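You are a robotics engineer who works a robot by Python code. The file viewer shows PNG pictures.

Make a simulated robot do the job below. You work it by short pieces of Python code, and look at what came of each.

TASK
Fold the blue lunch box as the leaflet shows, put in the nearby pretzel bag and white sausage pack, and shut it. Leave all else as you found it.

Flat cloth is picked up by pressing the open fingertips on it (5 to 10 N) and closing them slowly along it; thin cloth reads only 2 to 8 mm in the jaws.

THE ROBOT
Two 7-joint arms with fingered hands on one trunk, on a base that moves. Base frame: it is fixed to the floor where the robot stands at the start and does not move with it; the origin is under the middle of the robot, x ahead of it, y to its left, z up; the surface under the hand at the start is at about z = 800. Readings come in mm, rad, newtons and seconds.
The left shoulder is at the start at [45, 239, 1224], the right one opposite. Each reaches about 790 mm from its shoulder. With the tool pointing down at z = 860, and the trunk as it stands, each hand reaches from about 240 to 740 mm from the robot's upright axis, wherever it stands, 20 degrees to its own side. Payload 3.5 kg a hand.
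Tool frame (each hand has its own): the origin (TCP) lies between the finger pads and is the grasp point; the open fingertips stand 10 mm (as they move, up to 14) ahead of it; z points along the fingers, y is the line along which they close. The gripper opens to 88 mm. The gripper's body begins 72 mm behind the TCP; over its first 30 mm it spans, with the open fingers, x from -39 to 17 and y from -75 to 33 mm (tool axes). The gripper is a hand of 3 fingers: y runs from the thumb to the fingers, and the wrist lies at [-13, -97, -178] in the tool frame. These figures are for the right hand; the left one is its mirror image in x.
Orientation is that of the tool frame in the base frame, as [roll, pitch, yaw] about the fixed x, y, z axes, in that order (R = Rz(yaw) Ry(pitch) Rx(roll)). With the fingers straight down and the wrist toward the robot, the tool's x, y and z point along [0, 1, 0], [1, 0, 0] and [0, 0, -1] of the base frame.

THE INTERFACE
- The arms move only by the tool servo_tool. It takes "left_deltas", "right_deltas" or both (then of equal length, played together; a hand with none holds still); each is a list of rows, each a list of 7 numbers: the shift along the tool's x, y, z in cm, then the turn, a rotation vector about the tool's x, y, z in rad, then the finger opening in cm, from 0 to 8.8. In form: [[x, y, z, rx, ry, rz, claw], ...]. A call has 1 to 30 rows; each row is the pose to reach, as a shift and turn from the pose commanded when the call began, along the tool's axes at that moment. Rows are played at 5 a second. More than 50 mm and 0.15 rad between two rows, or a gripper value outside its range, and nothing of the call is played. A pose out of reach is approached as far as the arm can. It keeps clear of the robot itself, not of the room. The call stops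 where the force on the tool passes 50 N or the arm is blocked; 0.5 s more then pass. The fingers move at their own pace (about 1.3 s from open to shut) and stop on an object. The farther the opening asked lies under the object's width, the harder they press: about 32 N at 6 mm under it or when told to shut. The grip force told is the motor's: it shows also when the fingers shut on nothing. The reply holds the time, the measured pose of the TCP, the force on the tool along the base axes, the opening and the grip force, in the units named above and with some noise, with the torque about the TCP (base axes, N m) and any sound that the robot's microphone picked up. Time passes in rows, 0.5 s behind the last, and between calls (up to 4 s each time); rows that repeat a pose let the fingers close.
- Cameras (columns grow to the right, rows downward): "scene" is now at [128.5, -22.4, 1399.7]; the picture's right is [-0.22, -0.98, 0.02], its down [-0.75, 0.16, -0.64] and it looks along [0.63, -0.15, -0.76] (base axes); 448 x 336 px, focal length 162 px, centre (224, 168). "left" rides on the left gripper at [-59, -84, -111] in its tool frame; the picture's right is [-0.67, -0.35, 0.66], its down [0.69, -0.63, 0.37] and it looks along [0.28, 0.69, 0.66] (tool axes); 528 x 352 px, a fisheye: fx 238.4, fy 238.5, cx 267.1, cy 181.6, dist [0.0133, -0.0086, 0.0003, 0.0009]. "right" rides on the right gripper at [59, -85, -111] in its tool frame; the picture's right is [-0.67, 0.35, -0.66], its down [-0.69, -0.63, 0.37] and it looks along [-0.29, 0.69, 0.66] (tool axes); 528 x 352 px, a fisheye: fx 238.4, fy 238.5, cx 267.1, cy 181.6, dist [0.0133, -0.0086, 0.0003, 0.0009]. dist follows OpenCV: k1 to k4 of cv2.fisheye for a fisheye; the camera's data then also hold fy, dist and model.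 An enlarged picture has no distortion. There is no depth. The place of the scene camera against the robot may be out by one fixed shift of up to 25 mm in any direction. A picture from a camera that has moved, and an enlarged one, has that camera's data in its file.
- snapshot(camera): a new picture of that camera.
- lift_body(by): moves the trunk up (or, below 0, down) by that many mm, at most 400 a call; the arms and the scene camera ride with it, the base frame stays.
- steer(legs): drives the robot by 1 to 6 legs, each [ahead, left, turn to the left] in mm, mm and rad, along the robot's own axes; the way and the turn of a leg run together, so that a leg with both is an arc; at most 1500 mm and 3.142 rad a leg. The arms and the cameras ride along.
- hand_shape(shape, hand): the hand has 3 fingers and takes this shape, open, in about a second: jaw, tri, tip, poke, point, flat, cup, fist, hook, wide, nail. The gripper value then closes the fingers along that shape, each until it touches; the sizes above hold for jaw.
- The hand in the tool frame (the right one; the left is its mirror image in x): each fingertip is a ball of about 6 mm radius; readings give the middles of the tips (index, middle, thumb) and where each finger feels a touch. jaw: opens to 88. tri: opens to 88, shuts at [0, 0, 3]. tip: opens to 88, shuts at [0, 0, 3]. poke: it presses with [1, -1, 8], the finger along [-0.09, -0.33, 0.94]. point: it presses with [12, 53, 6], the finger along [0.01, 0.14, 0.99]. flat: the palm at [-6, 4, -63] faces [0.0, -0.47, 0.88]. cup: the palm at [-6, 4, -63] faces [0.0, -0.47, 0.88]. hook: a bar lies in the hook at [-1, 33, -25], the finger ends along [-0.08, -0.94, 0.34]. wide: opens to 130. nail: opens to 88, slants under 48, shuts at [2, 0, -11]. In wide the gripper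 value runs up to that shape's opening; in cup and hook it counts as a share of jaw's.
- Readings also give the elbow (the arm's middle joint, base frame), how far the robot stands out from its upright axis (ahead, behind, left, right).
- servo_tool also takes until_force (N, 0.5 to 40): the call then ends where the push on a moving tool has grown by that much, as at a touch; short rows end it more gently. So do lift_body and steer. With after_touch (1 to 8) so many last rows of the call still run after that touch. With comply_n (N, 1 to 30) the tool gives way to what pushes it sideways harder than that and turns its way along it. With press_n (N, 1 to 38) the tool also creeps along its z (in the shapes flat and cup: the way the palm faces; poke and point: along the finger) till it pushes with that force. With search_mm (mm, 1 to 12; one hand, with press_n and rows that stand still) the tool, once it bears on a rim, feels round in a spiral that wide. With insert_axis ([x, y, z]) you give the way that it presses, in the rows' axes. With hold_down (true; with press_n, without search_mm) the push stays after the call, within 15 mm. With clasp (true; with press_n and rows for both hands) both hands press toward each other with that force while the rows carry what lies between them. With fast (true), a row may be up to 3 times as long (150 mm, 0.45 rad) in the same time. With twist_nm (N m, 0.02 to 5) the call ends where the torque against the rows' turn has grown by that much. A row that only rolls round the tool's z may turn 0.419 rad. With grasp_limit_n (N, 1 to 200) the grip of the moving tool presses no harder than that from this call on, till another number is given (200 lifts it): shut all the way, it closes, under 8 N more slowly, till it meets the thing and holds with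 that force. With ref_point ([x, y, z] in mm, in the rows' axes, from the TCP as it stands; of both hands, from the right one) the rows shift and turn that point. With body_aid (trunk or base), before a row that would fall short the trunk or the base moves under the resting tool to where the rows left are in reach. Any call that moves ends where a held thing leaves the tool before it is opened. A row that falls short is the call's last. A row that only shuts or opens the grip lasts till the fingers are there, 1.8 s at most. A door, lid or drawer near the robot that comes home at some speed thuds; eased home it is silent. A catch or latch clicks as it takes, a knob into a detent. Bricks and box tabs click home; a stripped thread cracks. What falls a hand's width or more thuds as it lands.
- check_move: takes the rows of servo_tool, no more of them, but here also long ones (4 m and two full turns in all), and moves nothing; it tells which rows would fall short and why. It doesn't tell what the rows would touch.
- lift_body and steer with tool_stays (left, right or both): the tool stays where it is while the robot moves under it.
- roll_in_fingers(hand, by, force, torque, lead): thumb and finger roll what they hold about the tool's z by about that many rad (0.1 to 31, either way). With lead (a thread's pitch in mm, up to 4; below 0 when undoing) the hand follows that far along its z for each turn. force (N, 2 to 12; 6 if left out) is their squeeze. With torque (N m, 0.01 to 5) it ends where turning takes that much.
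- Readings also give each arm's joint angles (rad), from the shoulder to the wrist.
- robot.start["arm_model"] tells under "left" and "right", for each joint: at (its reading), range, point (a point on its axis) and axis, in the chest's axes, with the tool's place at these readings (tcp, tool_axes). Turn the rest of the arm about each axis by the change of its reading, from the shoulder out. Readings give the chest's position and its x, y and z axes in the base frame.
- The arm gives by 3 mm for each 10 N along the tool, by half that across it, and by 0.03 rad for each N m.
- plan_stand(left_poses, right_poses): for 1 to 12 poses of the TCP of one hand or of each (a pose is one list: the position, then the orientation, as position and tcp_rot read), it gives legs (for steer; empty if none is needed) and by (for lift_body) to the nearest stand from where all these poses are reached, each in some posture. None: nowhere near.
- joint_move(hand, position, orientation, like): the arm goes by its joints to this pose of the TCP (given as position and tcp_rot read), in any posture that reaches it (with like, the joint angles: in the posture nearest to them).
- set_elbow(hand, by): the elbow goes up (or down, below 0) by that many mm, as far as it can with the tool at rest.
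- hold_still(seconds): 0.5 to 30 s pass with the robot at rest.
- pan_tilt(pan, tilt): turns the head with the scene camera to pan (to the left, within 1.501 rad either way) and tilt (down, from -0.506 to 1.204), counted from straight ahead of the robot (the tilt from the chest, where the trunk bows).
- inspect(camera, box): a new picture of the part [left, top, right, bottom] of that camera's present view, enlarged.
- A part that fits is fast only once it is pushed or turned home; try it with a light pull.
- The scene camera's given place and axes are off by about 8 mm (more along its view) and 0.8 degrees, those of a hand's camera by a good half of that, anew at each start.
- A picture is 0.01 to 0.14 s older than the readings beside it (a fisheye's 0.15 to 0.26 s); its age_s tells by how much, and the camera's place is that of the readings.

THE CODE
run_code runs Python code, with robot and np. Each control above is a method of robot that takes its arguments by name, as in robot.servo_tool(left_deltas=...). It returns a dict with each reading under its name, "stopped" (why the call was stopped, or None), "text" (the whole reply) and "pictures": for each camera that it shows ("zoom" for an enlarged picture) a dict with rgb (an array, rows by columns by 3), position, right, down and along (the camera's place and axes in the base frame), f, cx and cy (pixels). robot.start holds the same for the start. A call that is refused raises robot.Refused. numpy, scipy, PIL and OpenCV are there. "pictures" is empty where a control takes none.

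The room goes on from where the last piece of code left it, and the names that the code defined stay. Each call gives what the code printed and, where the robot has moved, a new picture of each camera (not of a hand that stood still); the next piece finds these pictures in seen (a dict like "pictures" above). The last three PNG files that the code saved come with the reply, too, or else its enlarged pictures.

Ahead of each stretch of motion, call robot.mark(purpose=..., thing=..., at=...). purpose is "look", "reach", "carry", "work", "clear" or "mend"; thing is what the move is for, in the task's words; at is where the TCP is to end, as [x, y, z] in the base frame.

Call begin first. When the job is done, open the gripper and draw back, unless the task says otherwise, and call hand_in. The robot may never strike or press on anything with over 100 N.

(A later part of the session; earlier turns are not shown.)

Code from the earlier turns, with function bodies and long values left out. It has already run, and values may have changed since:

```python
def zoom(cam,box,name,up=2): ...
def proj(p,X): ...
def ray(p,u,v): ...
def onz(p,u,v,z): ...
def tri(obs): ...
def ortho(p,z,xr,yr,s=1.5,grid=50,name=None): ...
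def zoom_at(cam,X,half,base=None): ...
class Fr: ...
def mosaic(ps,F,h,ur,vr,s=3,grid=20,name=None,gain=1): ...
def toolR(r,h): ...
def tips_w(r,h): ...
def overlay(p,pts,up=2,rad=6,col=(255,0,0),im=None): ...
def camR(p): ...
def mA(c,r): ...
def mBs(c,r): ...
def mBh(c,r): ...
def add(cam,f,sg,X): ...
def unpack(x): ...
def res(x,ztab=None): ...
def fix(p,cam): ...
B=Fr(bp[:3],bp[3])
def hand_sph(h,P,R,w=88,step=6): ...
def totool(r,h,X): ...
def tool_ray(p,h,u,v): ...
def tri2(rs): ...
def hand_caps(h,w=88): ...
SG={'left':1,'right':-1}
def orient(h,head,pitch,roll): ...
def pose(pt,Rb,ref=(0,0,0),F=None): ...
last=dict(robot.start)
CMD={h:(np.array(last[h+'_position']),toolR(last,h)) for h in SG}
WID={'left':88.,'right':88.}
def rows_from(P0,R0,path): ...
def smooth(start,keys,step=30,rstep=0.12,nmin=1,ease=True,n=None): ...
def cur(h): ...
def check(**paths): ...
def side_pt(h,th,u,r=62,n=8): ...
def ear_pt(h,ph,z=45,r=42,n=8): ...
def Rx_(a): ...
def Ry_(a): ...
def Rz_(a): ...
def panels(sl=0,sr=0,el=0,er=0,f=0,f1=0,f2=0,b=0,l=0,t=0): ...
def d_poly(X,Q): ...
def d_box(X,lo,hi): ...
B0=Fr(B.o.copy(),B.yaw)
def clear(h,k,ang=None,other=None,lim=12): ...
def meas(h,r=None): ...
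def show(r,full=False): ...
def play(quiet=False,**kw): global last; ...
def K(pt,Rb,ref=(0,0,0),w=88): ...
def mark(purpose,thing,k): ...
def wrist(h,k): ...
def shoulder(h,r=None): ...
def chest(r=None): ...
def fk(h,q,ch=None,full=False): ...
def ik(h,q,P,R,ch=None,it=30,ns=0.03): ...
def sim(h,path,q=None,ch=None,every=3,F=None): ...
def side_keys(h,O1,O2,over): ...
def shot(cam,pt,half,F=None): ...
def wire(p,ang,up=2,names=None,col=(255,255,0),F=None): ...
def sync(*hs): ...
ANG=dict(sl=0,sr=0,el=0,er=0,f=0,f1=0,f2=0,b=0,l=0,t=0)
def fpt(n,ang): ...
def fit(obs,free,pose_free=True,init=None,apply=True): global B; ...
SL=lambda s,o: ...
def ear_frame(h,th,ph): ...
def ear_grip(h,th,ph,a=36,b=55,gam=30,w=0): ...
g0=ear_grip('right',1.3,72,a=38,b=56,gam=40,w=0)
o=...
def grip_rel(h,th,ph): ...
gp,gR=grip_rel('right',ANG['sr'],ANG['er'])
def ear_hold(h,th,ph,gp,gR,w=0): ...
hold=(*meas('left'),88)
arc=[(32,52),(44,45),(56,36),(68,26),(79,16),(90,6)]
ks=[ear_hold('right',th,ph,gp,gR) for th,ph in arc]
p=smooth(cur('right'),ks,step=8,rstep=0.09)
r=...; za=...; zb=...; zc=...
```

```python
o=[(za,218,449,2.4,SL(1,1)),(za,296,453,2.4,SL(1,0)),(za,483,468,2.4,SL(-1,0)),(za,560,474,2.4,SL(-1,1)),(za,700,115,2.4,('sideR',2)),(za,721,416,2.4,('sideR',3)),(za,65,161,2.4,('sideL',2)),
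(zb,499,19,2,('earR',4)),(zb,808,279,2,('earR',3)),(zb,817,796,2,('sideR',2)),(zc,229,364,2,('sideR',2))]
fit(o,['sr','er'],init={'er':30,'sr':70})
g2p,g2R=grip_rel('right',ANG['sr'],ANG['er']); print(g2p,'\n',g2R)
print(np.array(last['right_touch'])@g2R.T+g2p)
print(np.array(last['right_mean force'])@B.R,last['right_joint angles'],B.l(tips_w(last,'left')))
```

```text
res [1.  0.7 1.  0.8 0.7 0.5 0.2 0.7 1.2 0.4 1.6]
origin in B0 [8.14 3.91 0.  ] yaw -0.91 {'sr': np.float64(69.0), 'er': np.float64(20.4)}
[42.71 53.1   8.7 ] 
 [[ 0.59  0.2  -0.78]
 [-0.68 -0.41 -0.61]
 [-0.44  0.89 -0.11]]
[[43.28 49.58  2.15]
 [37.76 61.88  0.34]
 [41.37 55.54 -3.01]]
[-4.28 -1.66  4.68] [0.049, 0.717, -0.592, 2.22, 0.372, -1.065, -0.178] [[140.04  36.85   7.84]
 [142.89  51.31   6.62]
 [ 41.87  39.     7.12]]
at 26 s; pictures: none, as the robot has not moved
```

```python
def ax(y,z):
    z=np.array(z,float); z/=np.linalg.norm(z); y=np.array(y,float); y-=z*(y@z); y/=np.linalg.norm(y); return np.stack([np.cross(y,z),y,z],1)
sync('right'); P,R=CMD['right']; Pb=B.l(P); print(Pb,(B.R.T@R))
k1=(B.w(Pb+[-2,-4,2]),R,30)
k2=(B.w(Pb+[-8,-22,28]),R,70)
k3=K([-15,-185,105],ax([0.9,0.3,0.2],[0.15,0.45,-0.88]),w=88)
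p=[(P,R,14),k1]+smooth(k1,[k2,k3],step=20,rstep=0.12)
r=check(right=p)
if 'short' not in r['text']:
    mark('clear','blue lunch box: right ear',p[-1])
    r=play(right=p)
    za=shot('scene',[30,-60,20],60); zb=shot('right',[30,-130,20],90); zc=shot('left',[110,-112,30],90)
    wire(za,None,2.4).save('a.png'); wire(zb,None,2).save('b.png'); wire(zc,None,2).save('c.png')
```

```text
[ -34.99 -109.55   57.03] [[-0.7   0.13  0.7 ]
 [ 0.05  0.99 -0.13]
 [-0.71 -0.06 -0.7 ]]
every row is in reach
right fingertips at the last pose, as now bent (base frame): [[392.0, -261.0, 906.0], [389.0, -274.0, 903.0], [382.0, -264.0, 902.0]]
t 33.9 stopped: None
  | left_touch: [-, [8.2, 52.7, 9.9], [-3.2, -51.1, 6.4]]
  | right joints allow a turn about the tool's z of: [1.222, -4.712]
  left tcp [91.78 41.03  8.53] F [-1.75  1.67 16.6 ] w 78.7 g 0.1 tips [[141.2, 36.4, 8.0], [141.3, 51.0, 7.2], [44.3, 38.5, 6.9]]
  right tcp [ -13.72 -186.17  105.23] F [ 0.48 -0.9   0.7 ] w 86.4 g 0.0 tips [[29.8, -167.8, 120.2], [35.8, -179.9, 113.5], [-59.0, -198.3, 89.1]]
at 35 s; pictures: scene, right, a.png, b.png, c.png
```

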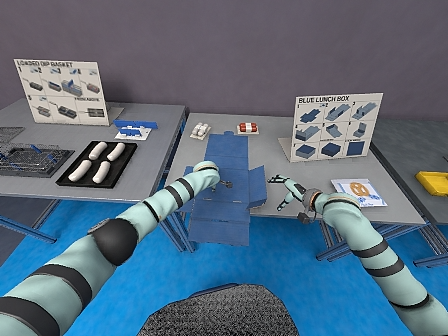

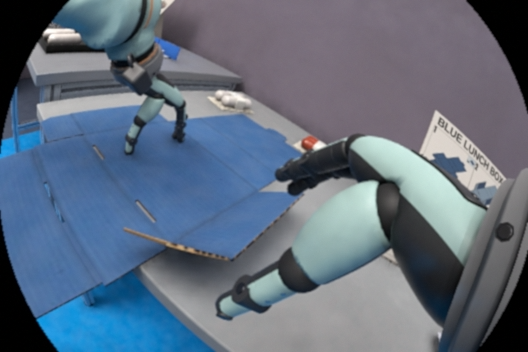

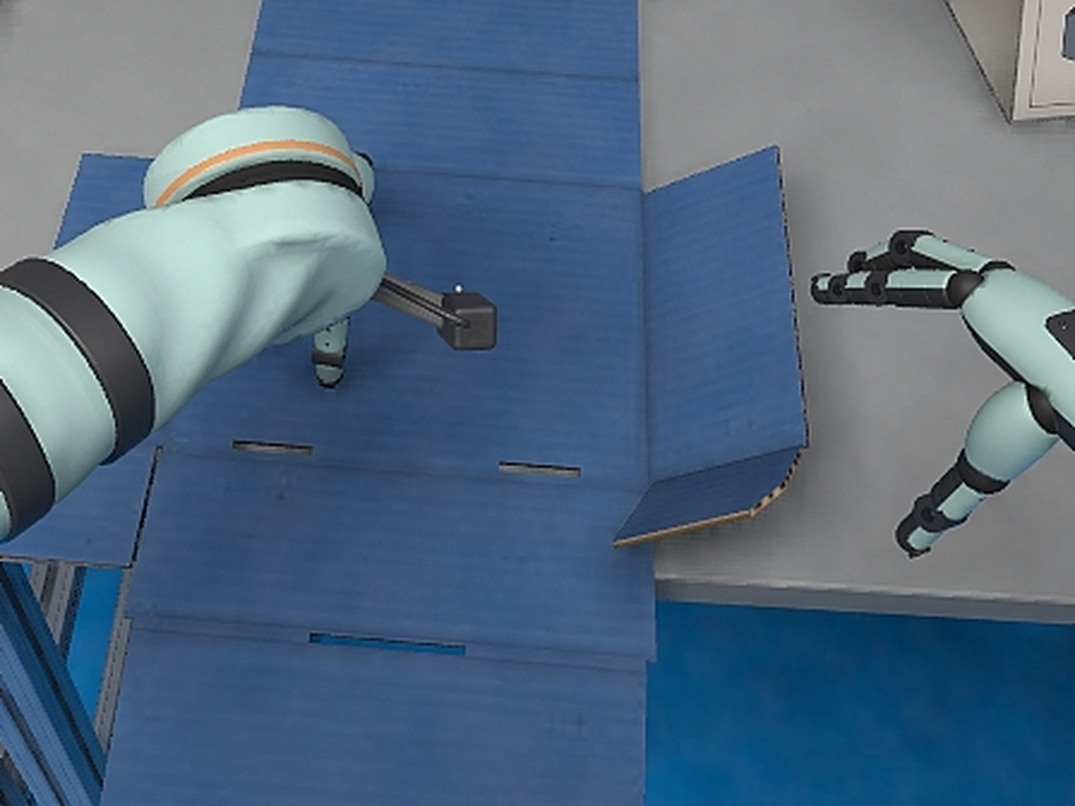

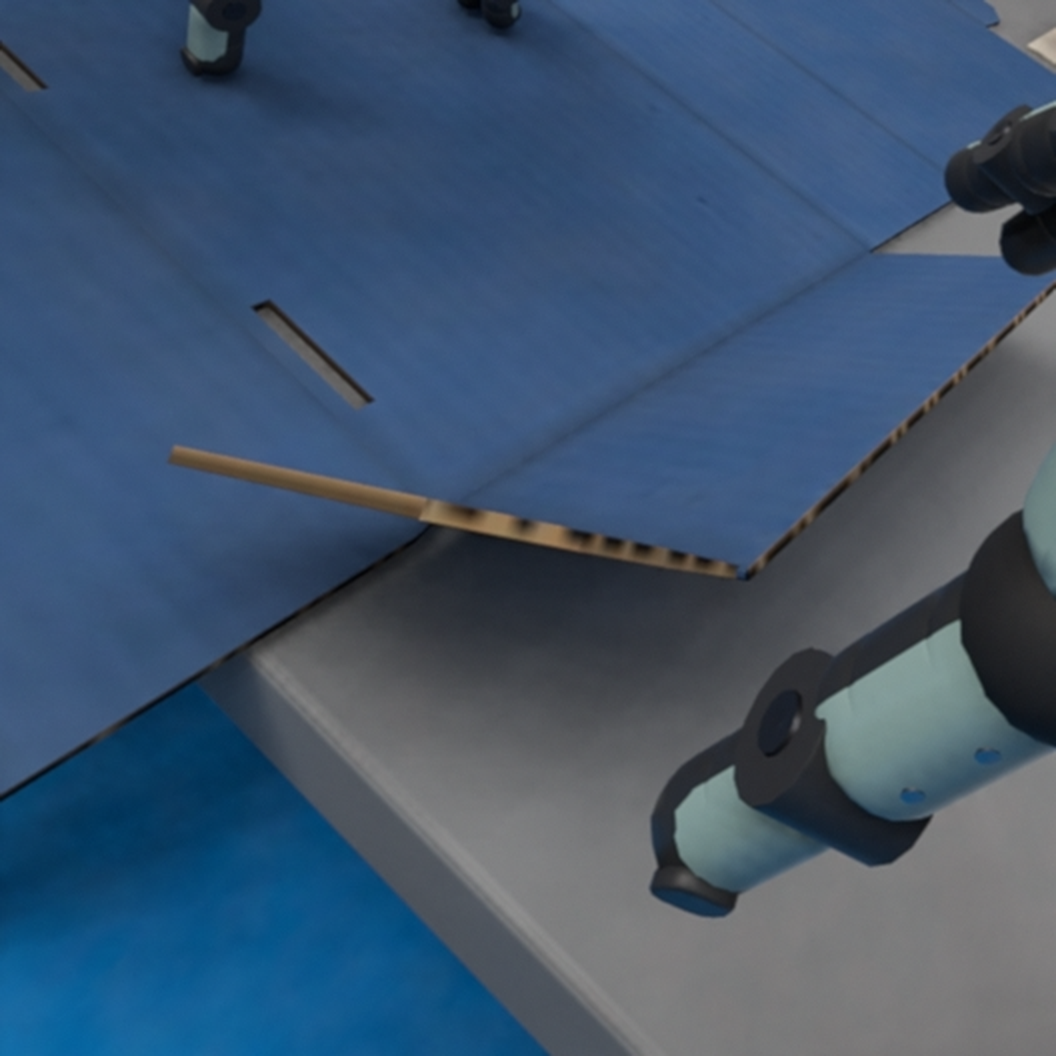

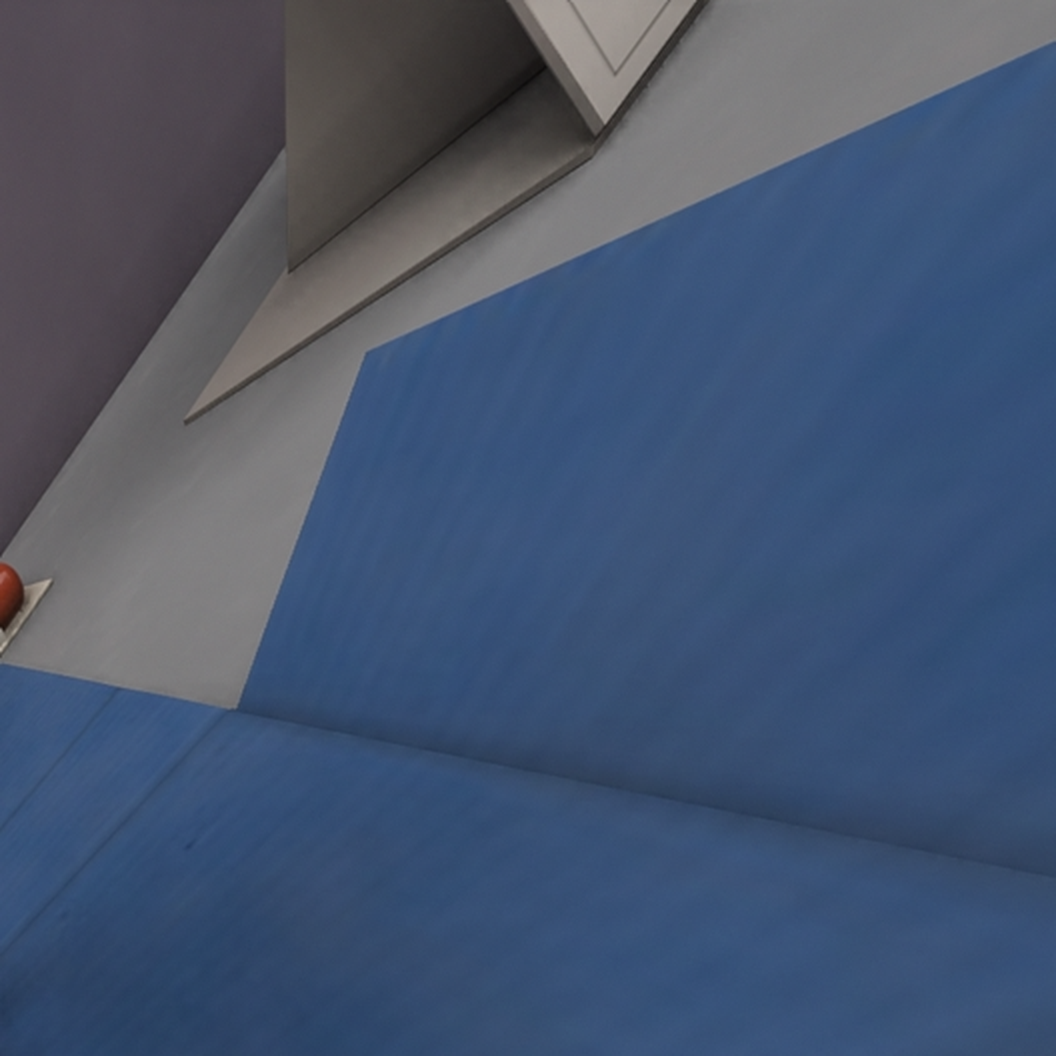

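```python
o=[(za,234,440,2.4,SL(1,1)),(za,313,447,2.4,SL(1,0)),(za,500,462,2.4,SL(-1,0)),(za,580,468,2.4,SL(-1,1)),(za,776,146,2.4,('sideR',2)),(za,805,445,2.4,('sideR',3)),(za,83,154,2.4,('sideL',2)),(za,615,542,2.4,('earR',4)),(za,750,511,2.4,('earR',3)),
(zb,175,446,2,('earR',4)),(zb,428,498,2,('earR',3)),(zb,374,401,2,SL(-1,1)),(zb,269,301,2,SL(-1,0)),(zc,367,353,2,('sideR',2))]
fit(o,['sr','er'],init={'er':40,'sr':35})
print(last['right_joint angles'],last['right_elbow'])
```

```text
res [0.3 0.2 0.4 0.4 1.1 1.6 0.3 0.5 0.7 0.4 0.5 0.7 0.8 0.6]
origin in B0 [7.56 3.59 0.  ] yaw -0.76 {'sr': np.float64(37.1), 'er': np.float64(40.3)}
[-0.197, 0.616, 0.007, 2.21, 0.96, -0.967, 0.63] [-18.7, -416.6, 977.5]
at 35 s; pictures: none, as the robot has not moved
```

```python
sync('left'); P,R=CMD['left']
d=B0.R@np.array([-74,-24,0.]); R2=Rz_(1.0)@R
p=smooth((P,R,88),[(P+d,R2,88)],step=12)
print([clear('left',k,None,(*meas('right'),88)) for k in p[-2:]])
r=check(left=p)
if 'short' not in r['text']:
    mark('work','blue lunch box: draw the blank over the table edge',p[-1])
    r=play(left=p,press_n=14,hold_down=True)
    B=Fr(B.o+d,B.yaw+np.radians(1.0))
    za=shot('scene',[30,-30,20],66); zb=shot('right',[80,-130,20],90)
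    wire(za,None,2.4).save('a.png'); wire(zb,ANG,2).save('b.png')
```

```text
['table:thD 1', 'table:thD 1']
every row is in reach
left fingertips at the last pose, as now bent (base frame): [[527.0, -99.0, 804.0], [532.0, -85.0, 803.0], [436.0, -71.0, 805.0]]
t 38.8 stopped: None
  | left_touch: [-, [8.9, 55.1, 8.5], [0.1, -49.5, 6.9]]
  | left joints allow a turn about the tool's z of: [1.571, -0.524]
  left tcp [19.39 17.37  7.43] F [ 4.16  3.21 14.3 ] w 80.2 g 0.1 tips [[68.9, 13.6, 6.8], [71.2, 29.0, 5.7], [-30.0, 16.3, 5.7]]
  right tcp [ -11.46 -184.64  104.93] F [-0.81  0.28 -0.1 ] w 86.4 g 0.1 tips [[32.1, -166.3, 119.7], [38.1, -178.4, 113.2], [-56.8, -196.8, 88.9]]
at 39 s; pictures: scene, left, a.png, b.png
```

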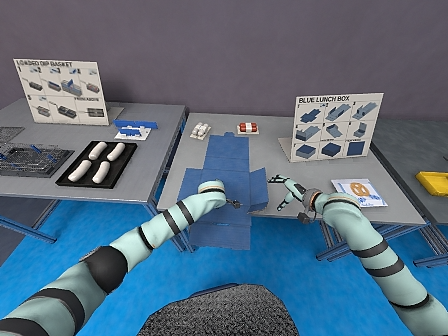

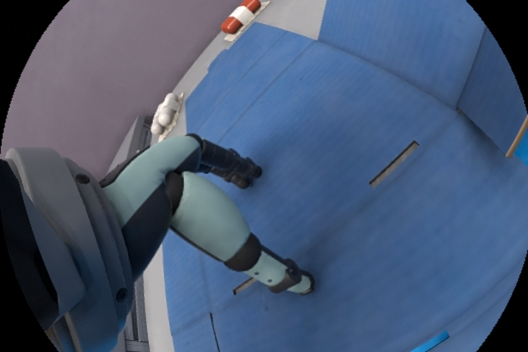

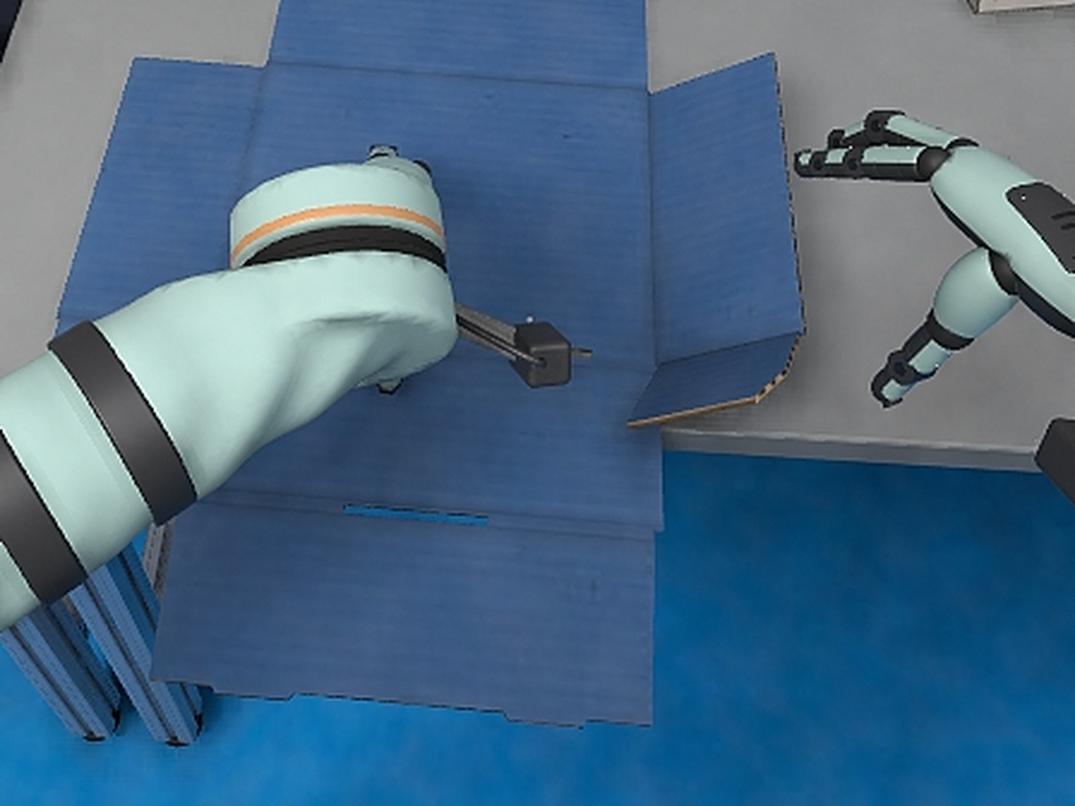

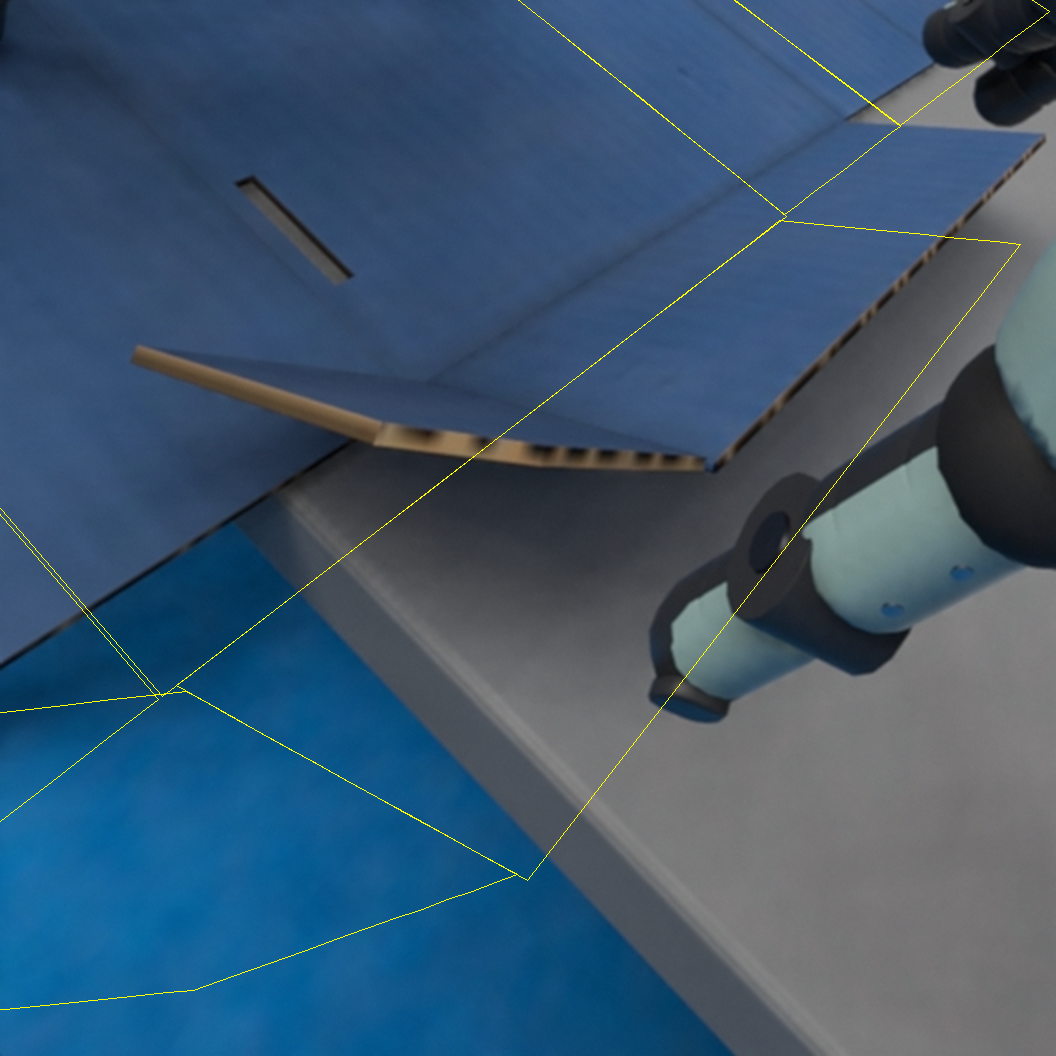

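```python
B=Fr(B.o-d,B.yaw-np.radians(1.0))
zc=shot('left',[20,-20,0],90)
o=[(za,773,53,2.4,('sideR',2)),(za,802,328,2.4,('sideR',3)),(za,134,58,2.4,('sideL',2)),(za,628,423,2.4,('earR',4)),(za,756,397,2.4,('earR',3)),(za,593,352,2.4,SL(-1,1)),(za,663,531,2.4,('front',1)),(za,268,66,2.4,('sideL',1)),
(zb,138,345,2,('earR',4)),(zb,382,422,2,('earR',3)),(zb,355,275,2,SL(-1,1)),(zb,252,176,2,SL(-1,0))]
fit(o,['sr','er'])
print(last['text'])
print(B.l(tips_w(last,'left')))
wire(zc,ANG,2).save('a.png')
zd=shot('right',B.l(meas('left')[0]),44); wire(zd,None,2).save('b.png')
```

```text
res [1.5 2.4 0.6 0.5 0.3 1.  1.6 1.5 0.4 0.7 0.6 0.3]
origin in B0 [-3.87 -0.64  0.  ] yaw -0.78 {'sr': np.float64(36.6), 'er': np.float64(38.6)}
time_s: 38.8
left_position: [484.2, -81.6, 810.1]
left_tcp_rot: [3.122, -0.006, 1.318]
left_ft_force: [4.9, 1.9, 14.3]
left_still pressing with: 14
left_wrist_torque: [-0.01, -0.73, 0.1]
left_width: 80.2
left_grasp_force: 0.1
left_shape: jaw
left_fingertips: [[-5.5, 49.3, 1.6], [9.8, 52.1, 2.8], [0.6, -49.4, 0.8]]
left_touch: [-, [8.9, 55.1, 8.5], [0.1, -49.5, 6.9]]
left_joint angles: [0.806, 0.068, -0.993, 1.283, 0.508, -1.4, 1.372]
left_elbow: [250.8, 204.3, 1007.8]
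right_position: [397.4, -266.6, 907.6]
right_tcp_rot: [2.821, -0.38, 1.685]
right_ft_force: [-0.7, 0.5, -0.1]
right_wrist_torque: [0.02, -0.04, -0.01]
right_width: 86.4
right_grasp_force: 0.1
right_shape: jaw
right_fingertips: [[5.4, 49.2, 1.8], [-9.6, 49.6, 3.1], [0.1, -49.6, 1.8]]
right_joint angles: [-0.195, 0.616, 0.007, 2.21, 0.956, -0.967, 0.63]
right_elbow: [-16.1, -414.3, 978.0]
left joints allow a turn about the tool's z of: [1.571, -0.524]
trunk travel left (down, up): [-297.0, 157.0]
robot x, y, heading: [-0.7, 4.5, 0.003]
stands out: [550.0, 230.0, 302.0, 487.0]
chest position: [-8.6, -1.3, 1221.1]
chest axes: [[0.9977, 0.0001, -0.0674], [-0.0001, 1.0, 0.0008], [0.0674, -0.0008, 0.9977]]
head pan, tilt: [-0.218, 0.801]
[[ 80.25  17.98   6.77]
 [ 82.54  33.37   5.71]
 [-18.6   20.66   5.67]]
at 41 s; pictures: a.png, b.png
```

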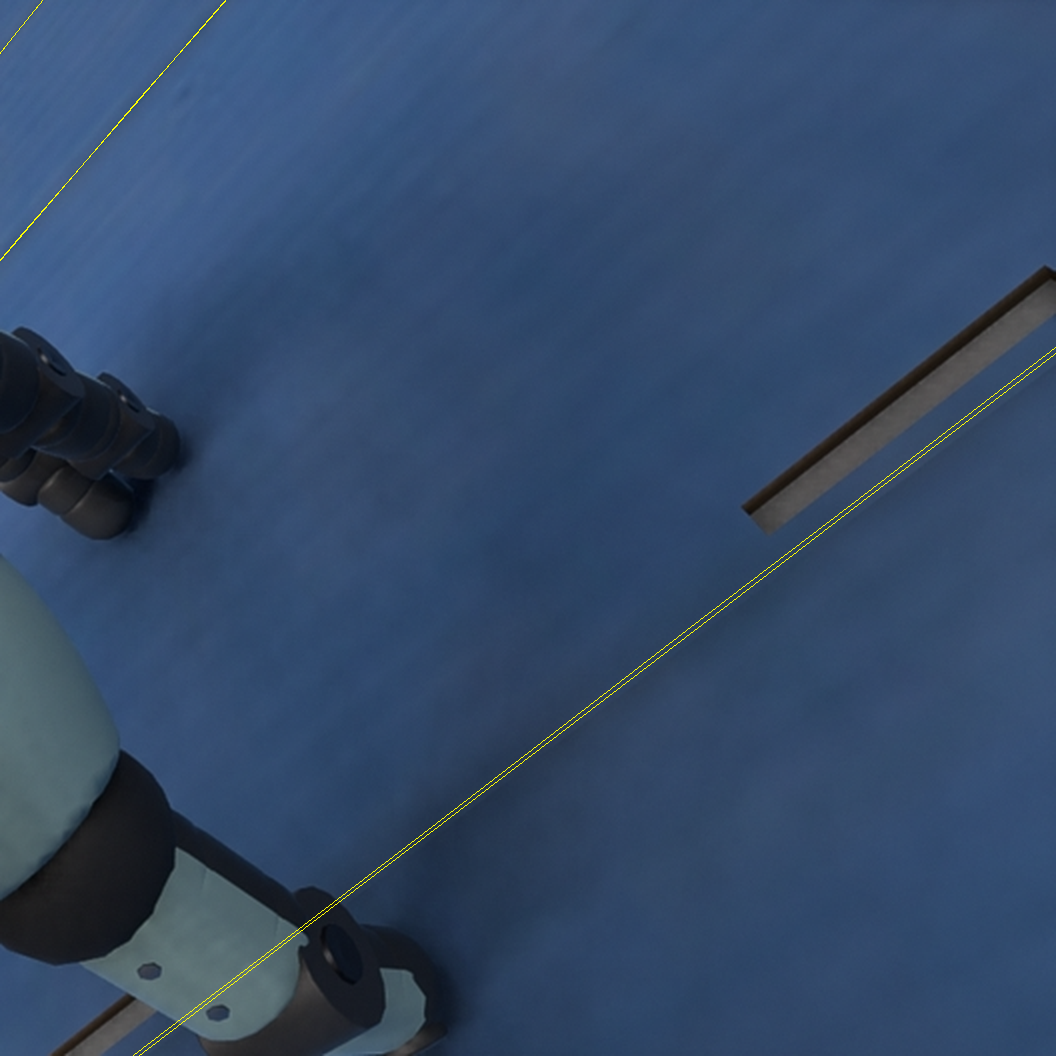

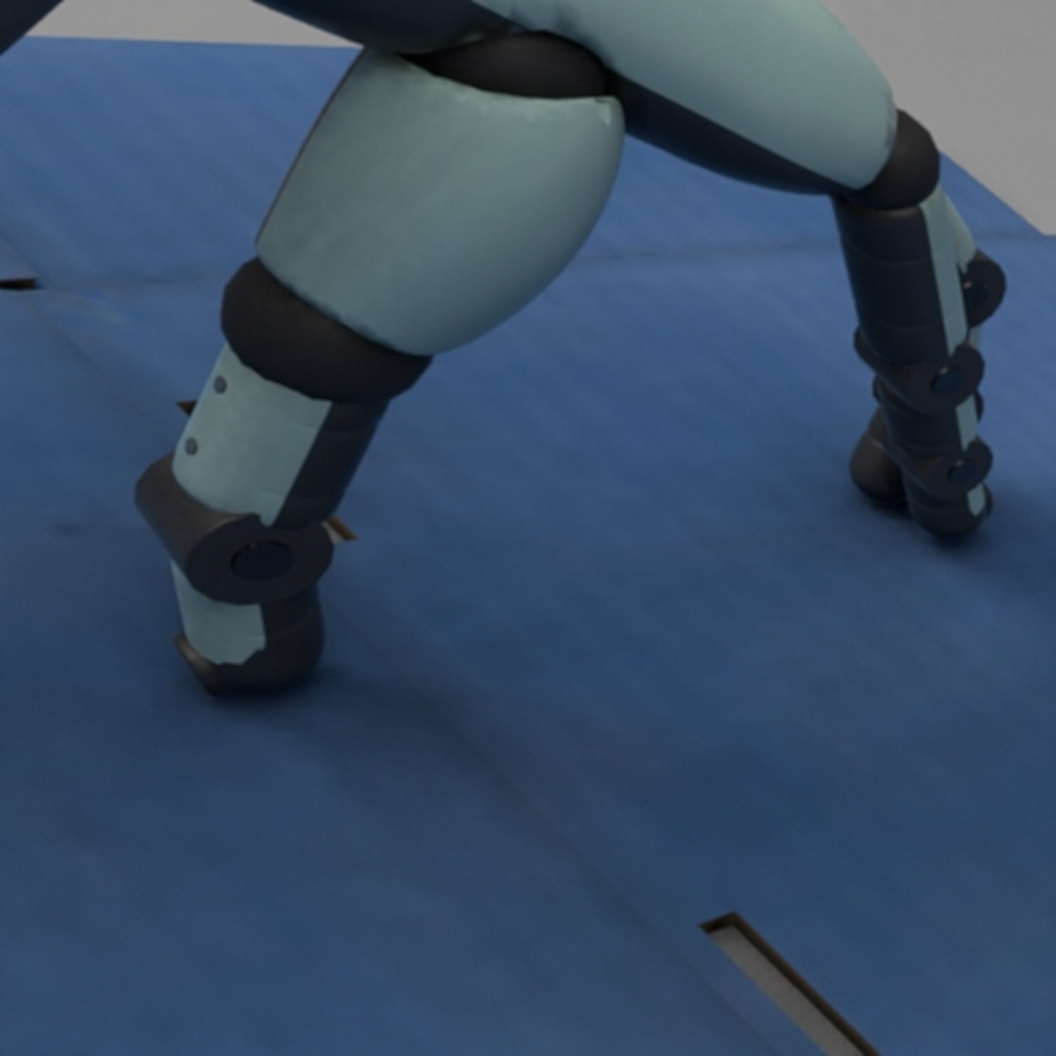

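```python
def shape(h,s):
    global last
    r=robot.hand_shape(shape=s,hand=h); last=r; show(r); WID[h]=r[h+'_width']; return r
k=K([94,50,1],orient('left',0,89,0),w=130)
mark('mend','blue lunch box: hold the base with the pads',k)
r=shape('left','wide'); print(r['left_fingertips'],r['left_width'])
```

```text
t 42.3 stopped: None
  left tcp [28.5  21.3   2.83] F [-0.4  0.3  0.1] w 128.1 g 0.1 tips [[97.5, 18.9, 13.5], [96.8, 33.4, 11.6], [-41.7, 19.6, 15.4]]
  right tcp [   0.9  -180.92  105.03] F [-0.36 -0.21 -0.3 ] w 86.4 g 0.0 tips [[44.5, -162.6, 119.8], [50.5, -174.7, 113.2], [-44.5, -193.1, 89.0]]
[[-4.7, 68.8, -11.0], [9.8, 68.6, -9.0], [0.7, -70.3, -12.2]] 128.1
at 42 s; pictures: scene, left
```

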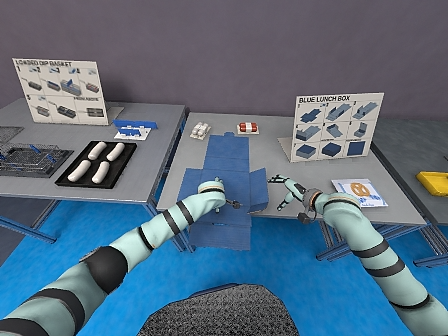

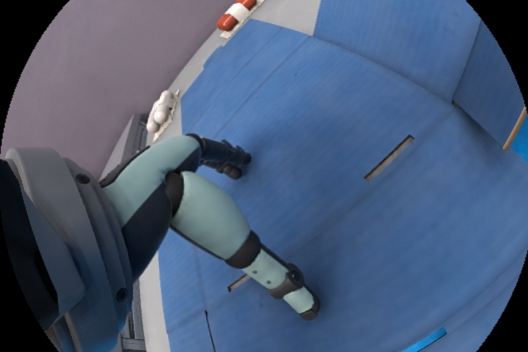

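```python
sync('left'); WID['left']=130
RW=orient('left',0,88.2,0)
k=K([96,48,-2.5],RW,w=130)
p=smooth(cur('left'),[K([66,36,6],RW,w=130),k],step=22)
r=check(left=p)
if 'short' not in r['text']:
    mark('reach','blue lunch box: base',k)
    r=play(left=p,quiet=True)
    mark('work','blue lunch box: hold the base down',k)
    r=play(left=[k]*4,press_n=10,hold_down=True); print(r['left_wrist_torque'])
    P,R=meas('left'); sync('left')
    d=B0.R@np.array([-62,-20,0.]); R2=Rz_(1.0)@R
    p=smooth((P,R,130),[(P+d,R2,130)],step=10)
    mark('work','blue lunch box: draw the blank over the table edge',p[-1])
    r=play(left=p,press_n=10,hold_down=True); print(r['left_wrist_torque'])
    za=shot('scene',[-30,-40,20],66); zb=shot('right',[30,-140,20],90)
    wire(za,None,2.4).save('a.png'); wire(zb,None,2).save('b.png')
```

```text
every row is in reach
left fingertips at the last pose, as now bent (base frame): [[618.0, -99.0, 813.0], [622.0, -85.0, 811.0], [486.0, -55.0, 810.0]]
t 44.6 stopped: None
  | left_touch: [-, [8.7, 74.8, -6.0], [1.0, -71.0, -9.3]]
  | left joints allow a turn about the tool's z of: [0.524, -0.524]
  left tcp [97.19 46.82 -6.87] F [-1.45  0.3   8.5 ] w 129.7 g 0.0 tips [[167.3, 42.0, 6.4], [167.8, 56.9, 6.5], [25.9, 47.7, 4.9]]
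  right tcp [  -1.17 -180.28  105.83] F [ 0.36 -0.52 -0.1 ] w 86.4 g 0.0 tips [[42.4, -161.9, 120.7], [48.4, -174.1, 114.1], [-46.5, -192.4, 89.7]]
[0.08, 0.24, 0.05]
t 46.6 stopped: None
  | left_touch: [-, [8.6, 74.2, -5.4], [0.9, -70.5, -8.7]]
  | left joints allow a turn about the tool's z of: [1.571, -0.524]
  left tcp [36.18 27.43 -7.47] F [ 4.2   0.62 11.4 ] w 129.5 g 0.1 tips [[106.4, 23.3, 5.6], [107.0, 38.0, 4.8], [-34.8, 26.8, 4.2]]
  right tcp [  -0.88 -180.2   105.73] F [-0.26 -0.18 -0.4 ] w 86.4 g 0.0 tips [[42.6, -161.9, 120.6], [48.7, -174.0, 114.0], [-46.2, -192.3, 89.6]]
[0.16, 0.35, -0.05]
at 47 s; pictures: scene, left, a.png, b.png
```

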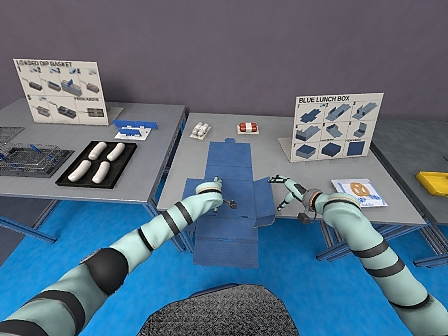

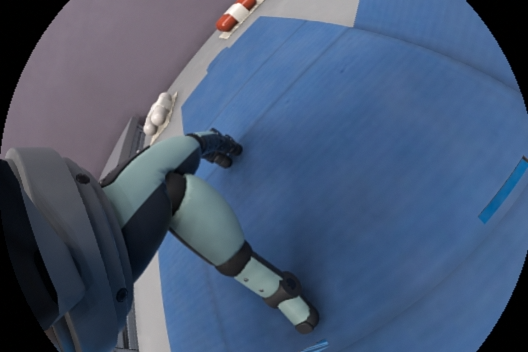

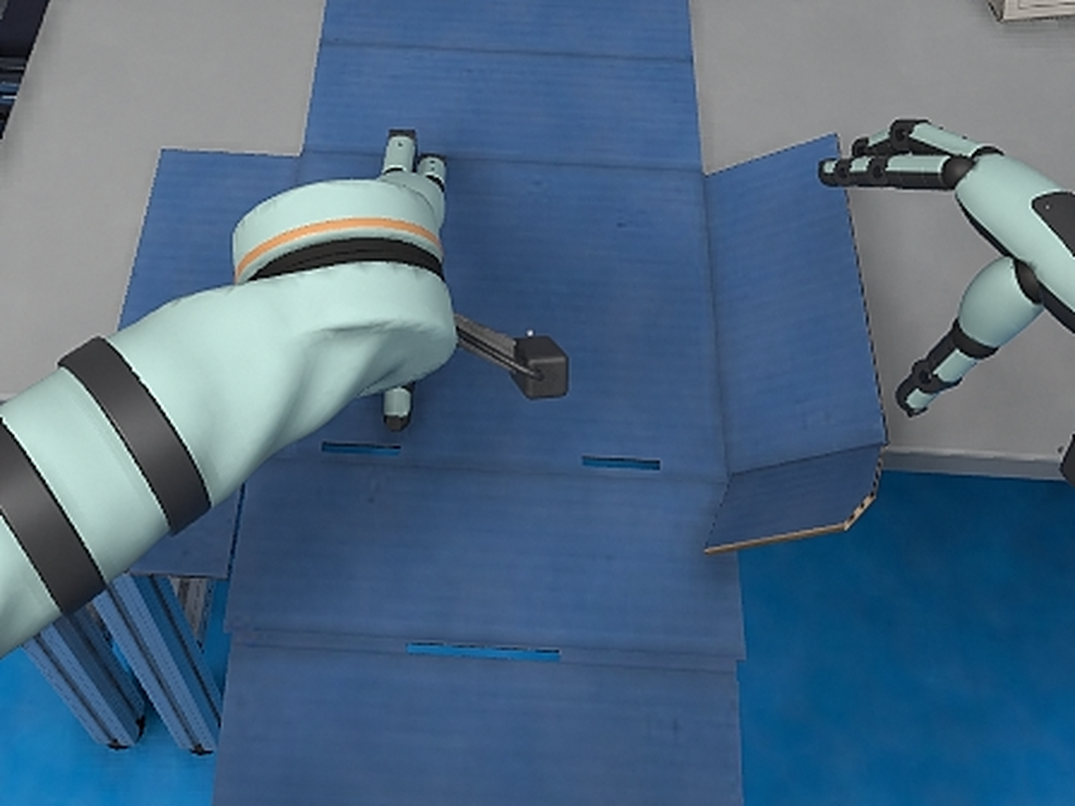

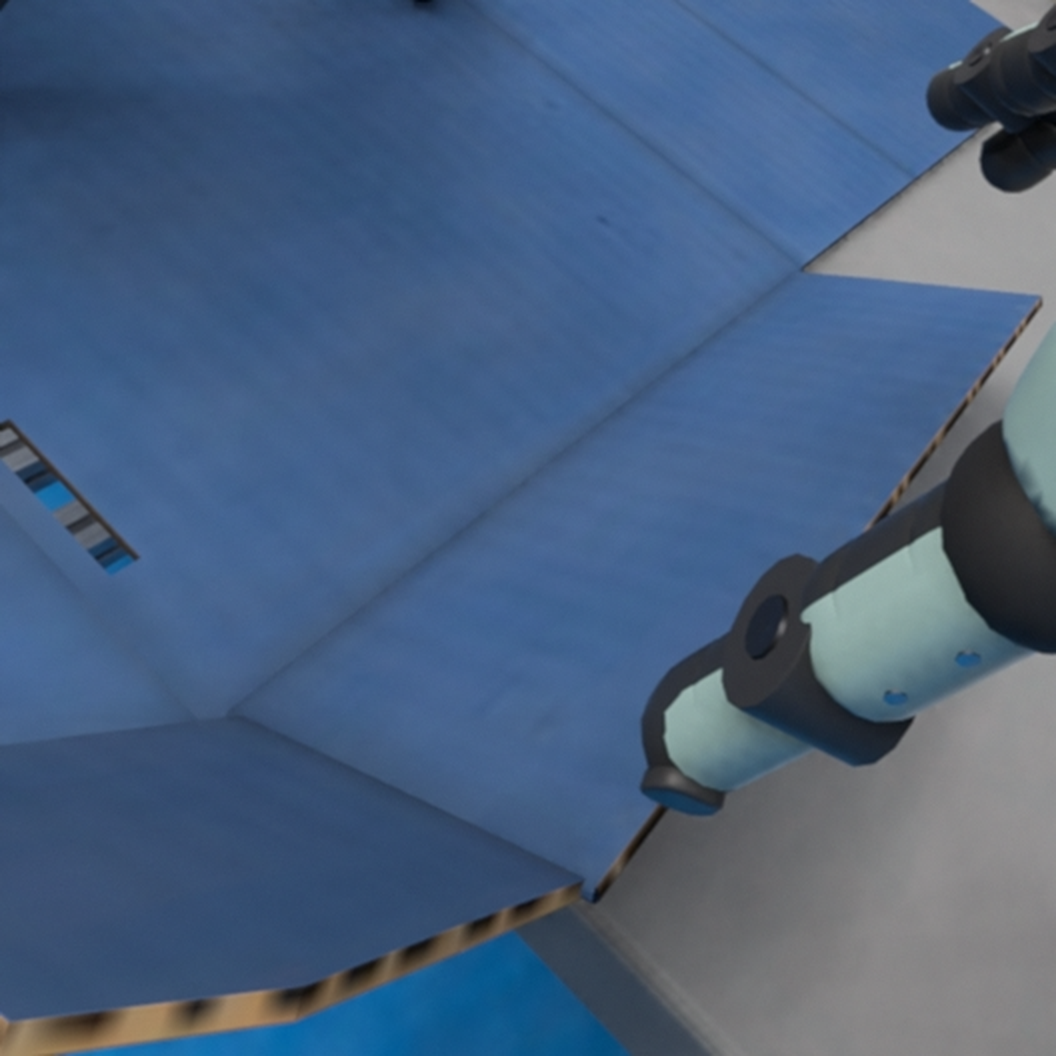

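```python
B=Fr(B.o+d,B.yaw+np.radians(1.0))
o=[(za,835,134,2.4,('sideR',2)),(za,887,440,2.4,('sideR',3)),(za,162,150,2.4,('sideL',2)),(za,705,549,2.4,('earR',4)),(za,844,524,2.4,('earR',3)),(za,660,460,2.4,SL(-1,1)),(za,583,455,2.4,SL(-1,0)),(za,323,441,2.4,SL(1,1)),(za,401,445,2.4,SL(1,0)),(za,745,659,2.4,('front',1)),(za,300,156,2.4,('sideL',1)),
(zb,1039,295,2,('sideR',2)),(zb,140,557,2,SL(-1,1)),(zb,9,419,2,SL(-1,0))]
fit(o,['sr','er'])
sync('right'); hold=(*meas('left'),130); print(B.l(tips_w(last,'left')))
def touch_side(h,th,u,r,Rb,w=88,ref=(0,0,2),gap=0):
    """TCP on the outer side of the side wall so that the nearest fingertip just touches it"""
    s=SG[h]; t=np.radians(th); eb=np.array([0,s*np.cos(t),np.sin(t)]); no=np.array([0,s*np.sin(t),-np.cos(t)])
    m=np.array([-s,1,1]); T=np.array([[5,w/2+6,2],[-9,w/2+6,3],[0,-w/2-6,1]])*m
    off=((T-np.array(ref))@Rb.T)@no
    pt=np.array([u,s*112,-0.8])+r*eb+no*(6.8+gap-off.min())
    return K(pt,Rb,ref,w)
h='right'; RS=ax([1,0,0],[0,np.sin(np.radians(47)),-np.cos(np.radians(47))])
rr=lambda th:67-(th-37)*0.09
for th in (37,50,70,90,110,125,140,155,165):
    k=touch_side(h,th,66,rr(th),RS); print(th,B.l(k[0]),clear(h,k,dict(sr=th,er=38 if th<95 else 10),hold,lim=10))
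pa=smooth(cur(h),[K([60,-205,50],RS),touch_side(h,37,66,67,RS,gap=9)],step=22)
print([clear(h,k,ANG,hold) for k in pa])
r=check(right=pa+[touch_side(h,th,66,rr(th),RS) for th in (50,70,90,110,125,140,155,165)])
```

```text
res [1.6 1.  0.6 0.4 0.4 0.2 0.5 0.3 0.5 1.3 0.2 0.3 0.9 1.1]
origin in B0 [-57.59 -20.53   0.  ] yaw 0.96 {'sr': np.float64(36.2), 'er': np.float64(38.0)}
[[161.1   39.     5.64]
 [162.17  53.68   4.77]
 [ 20.12  46.86   4.24]]
37 [  66.   -174.06   31.48] sideR:ixD -2
50 [  66.   -164.79   43.43] sideR:ixD 0
70 [  66.   -145.94   56.88] sideR:ixD -0
90 [  66.   -123.67   62.79] sideR:ixD -1, earR:thD 10
110 [  66.   -101.02   60.34] sideR:ixD -1, earR:thD 9
125 [ 66.   -85.72  53.26] sideR:ixD -1, earR:thD 8
140 [ 66.   -74.95  44.48] sideR:miD -1, earR:thD 9
155 [ 66.   -67.06  34.45] sideR:miD -1
165 [ 66.   -63.09  26.92] sideR:miD -1
['', '', '', '', '', 'sideR:ixD 8', 'table:miD 11, sideR:ixD 6']
every row is in reach
right fingertips at the last pose, as now bent (base frame): [[486.0, -183.0, 831.0], [485.0, -194.0, 819.0], [389.0, -163.0, 827.0]]
at 47 s; pictures: scene
```

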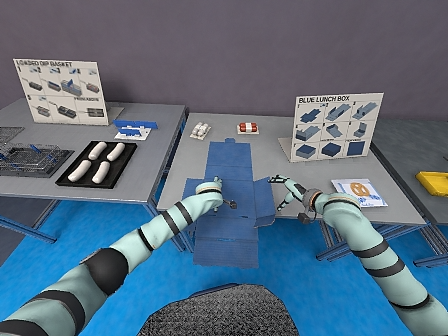

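```python
def rehold(h,n,w=130):
    sync(h); k=(*CMD[h],w); mark('work','blue lunch box: hold the base down',k)
    return play(**{h:[k]*2},press_n=n,hold_down=True,quiet=True)
rehold('left',15)
h='right'
mark('reach','blue lunch box: right side wall',pa[-1]); r=play(right=pa,quiet=True)
p=smooth(cur(h),[touch_side(h,th,66,rr(th),RS) for th in (40,52,64,76,88,100,110,120,130)],step=8)
mark('work','blue lunch box: fold the right side wall up',p[-1])
r=play(right=p+[p[-1]]*3,until_force=12); print(np.array(r.get('right_mean force',[0,0,0]))@B.R)
za=shot('scene',[20,-40,20],66); zb=shot('right',[0,-90,20],90); zc=shot('left',[60,-90,30],90)
A=dict(sr=130,er=25,f=-15)
wire(za,A,2.4).save('a.png'); wire(zb,A,2).save('b.png'); wire(zc,A,2).save('c.png')
```

```text
t 55.9 stopped: None
  | left_touch: [-, [9.1, 75.8, -5.8], [0.2, -70.9, -9.6]]
  | right_touch: [[7.7, 43.3, 9.4], -, -]
  | right joints allow a turn about the tool's z of: [1.396, -0.349]
  left tcp [91.23 43.39 -6.97] F [ 2.66  2.46 13.2 ] w 129.4 g 0.0 tips [[161.2, 36.9, 6.6], [162.9, 50.8, 6.0], [20.2, 44.9, 4.2]]
  right tcp [ 63.64 -83.7   50.23] F [-2.18 -6.26  3.  ] w 84.0 g 0.1 tips [[104.0, -77.5, 51.5], [113.3, -88.2, 41.4], [14.1, -82.1, 48.8]]
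[-1.59 -6.28  3.71]
at 56 s; pictures: scene, right, a.png, b.png, c.png
```

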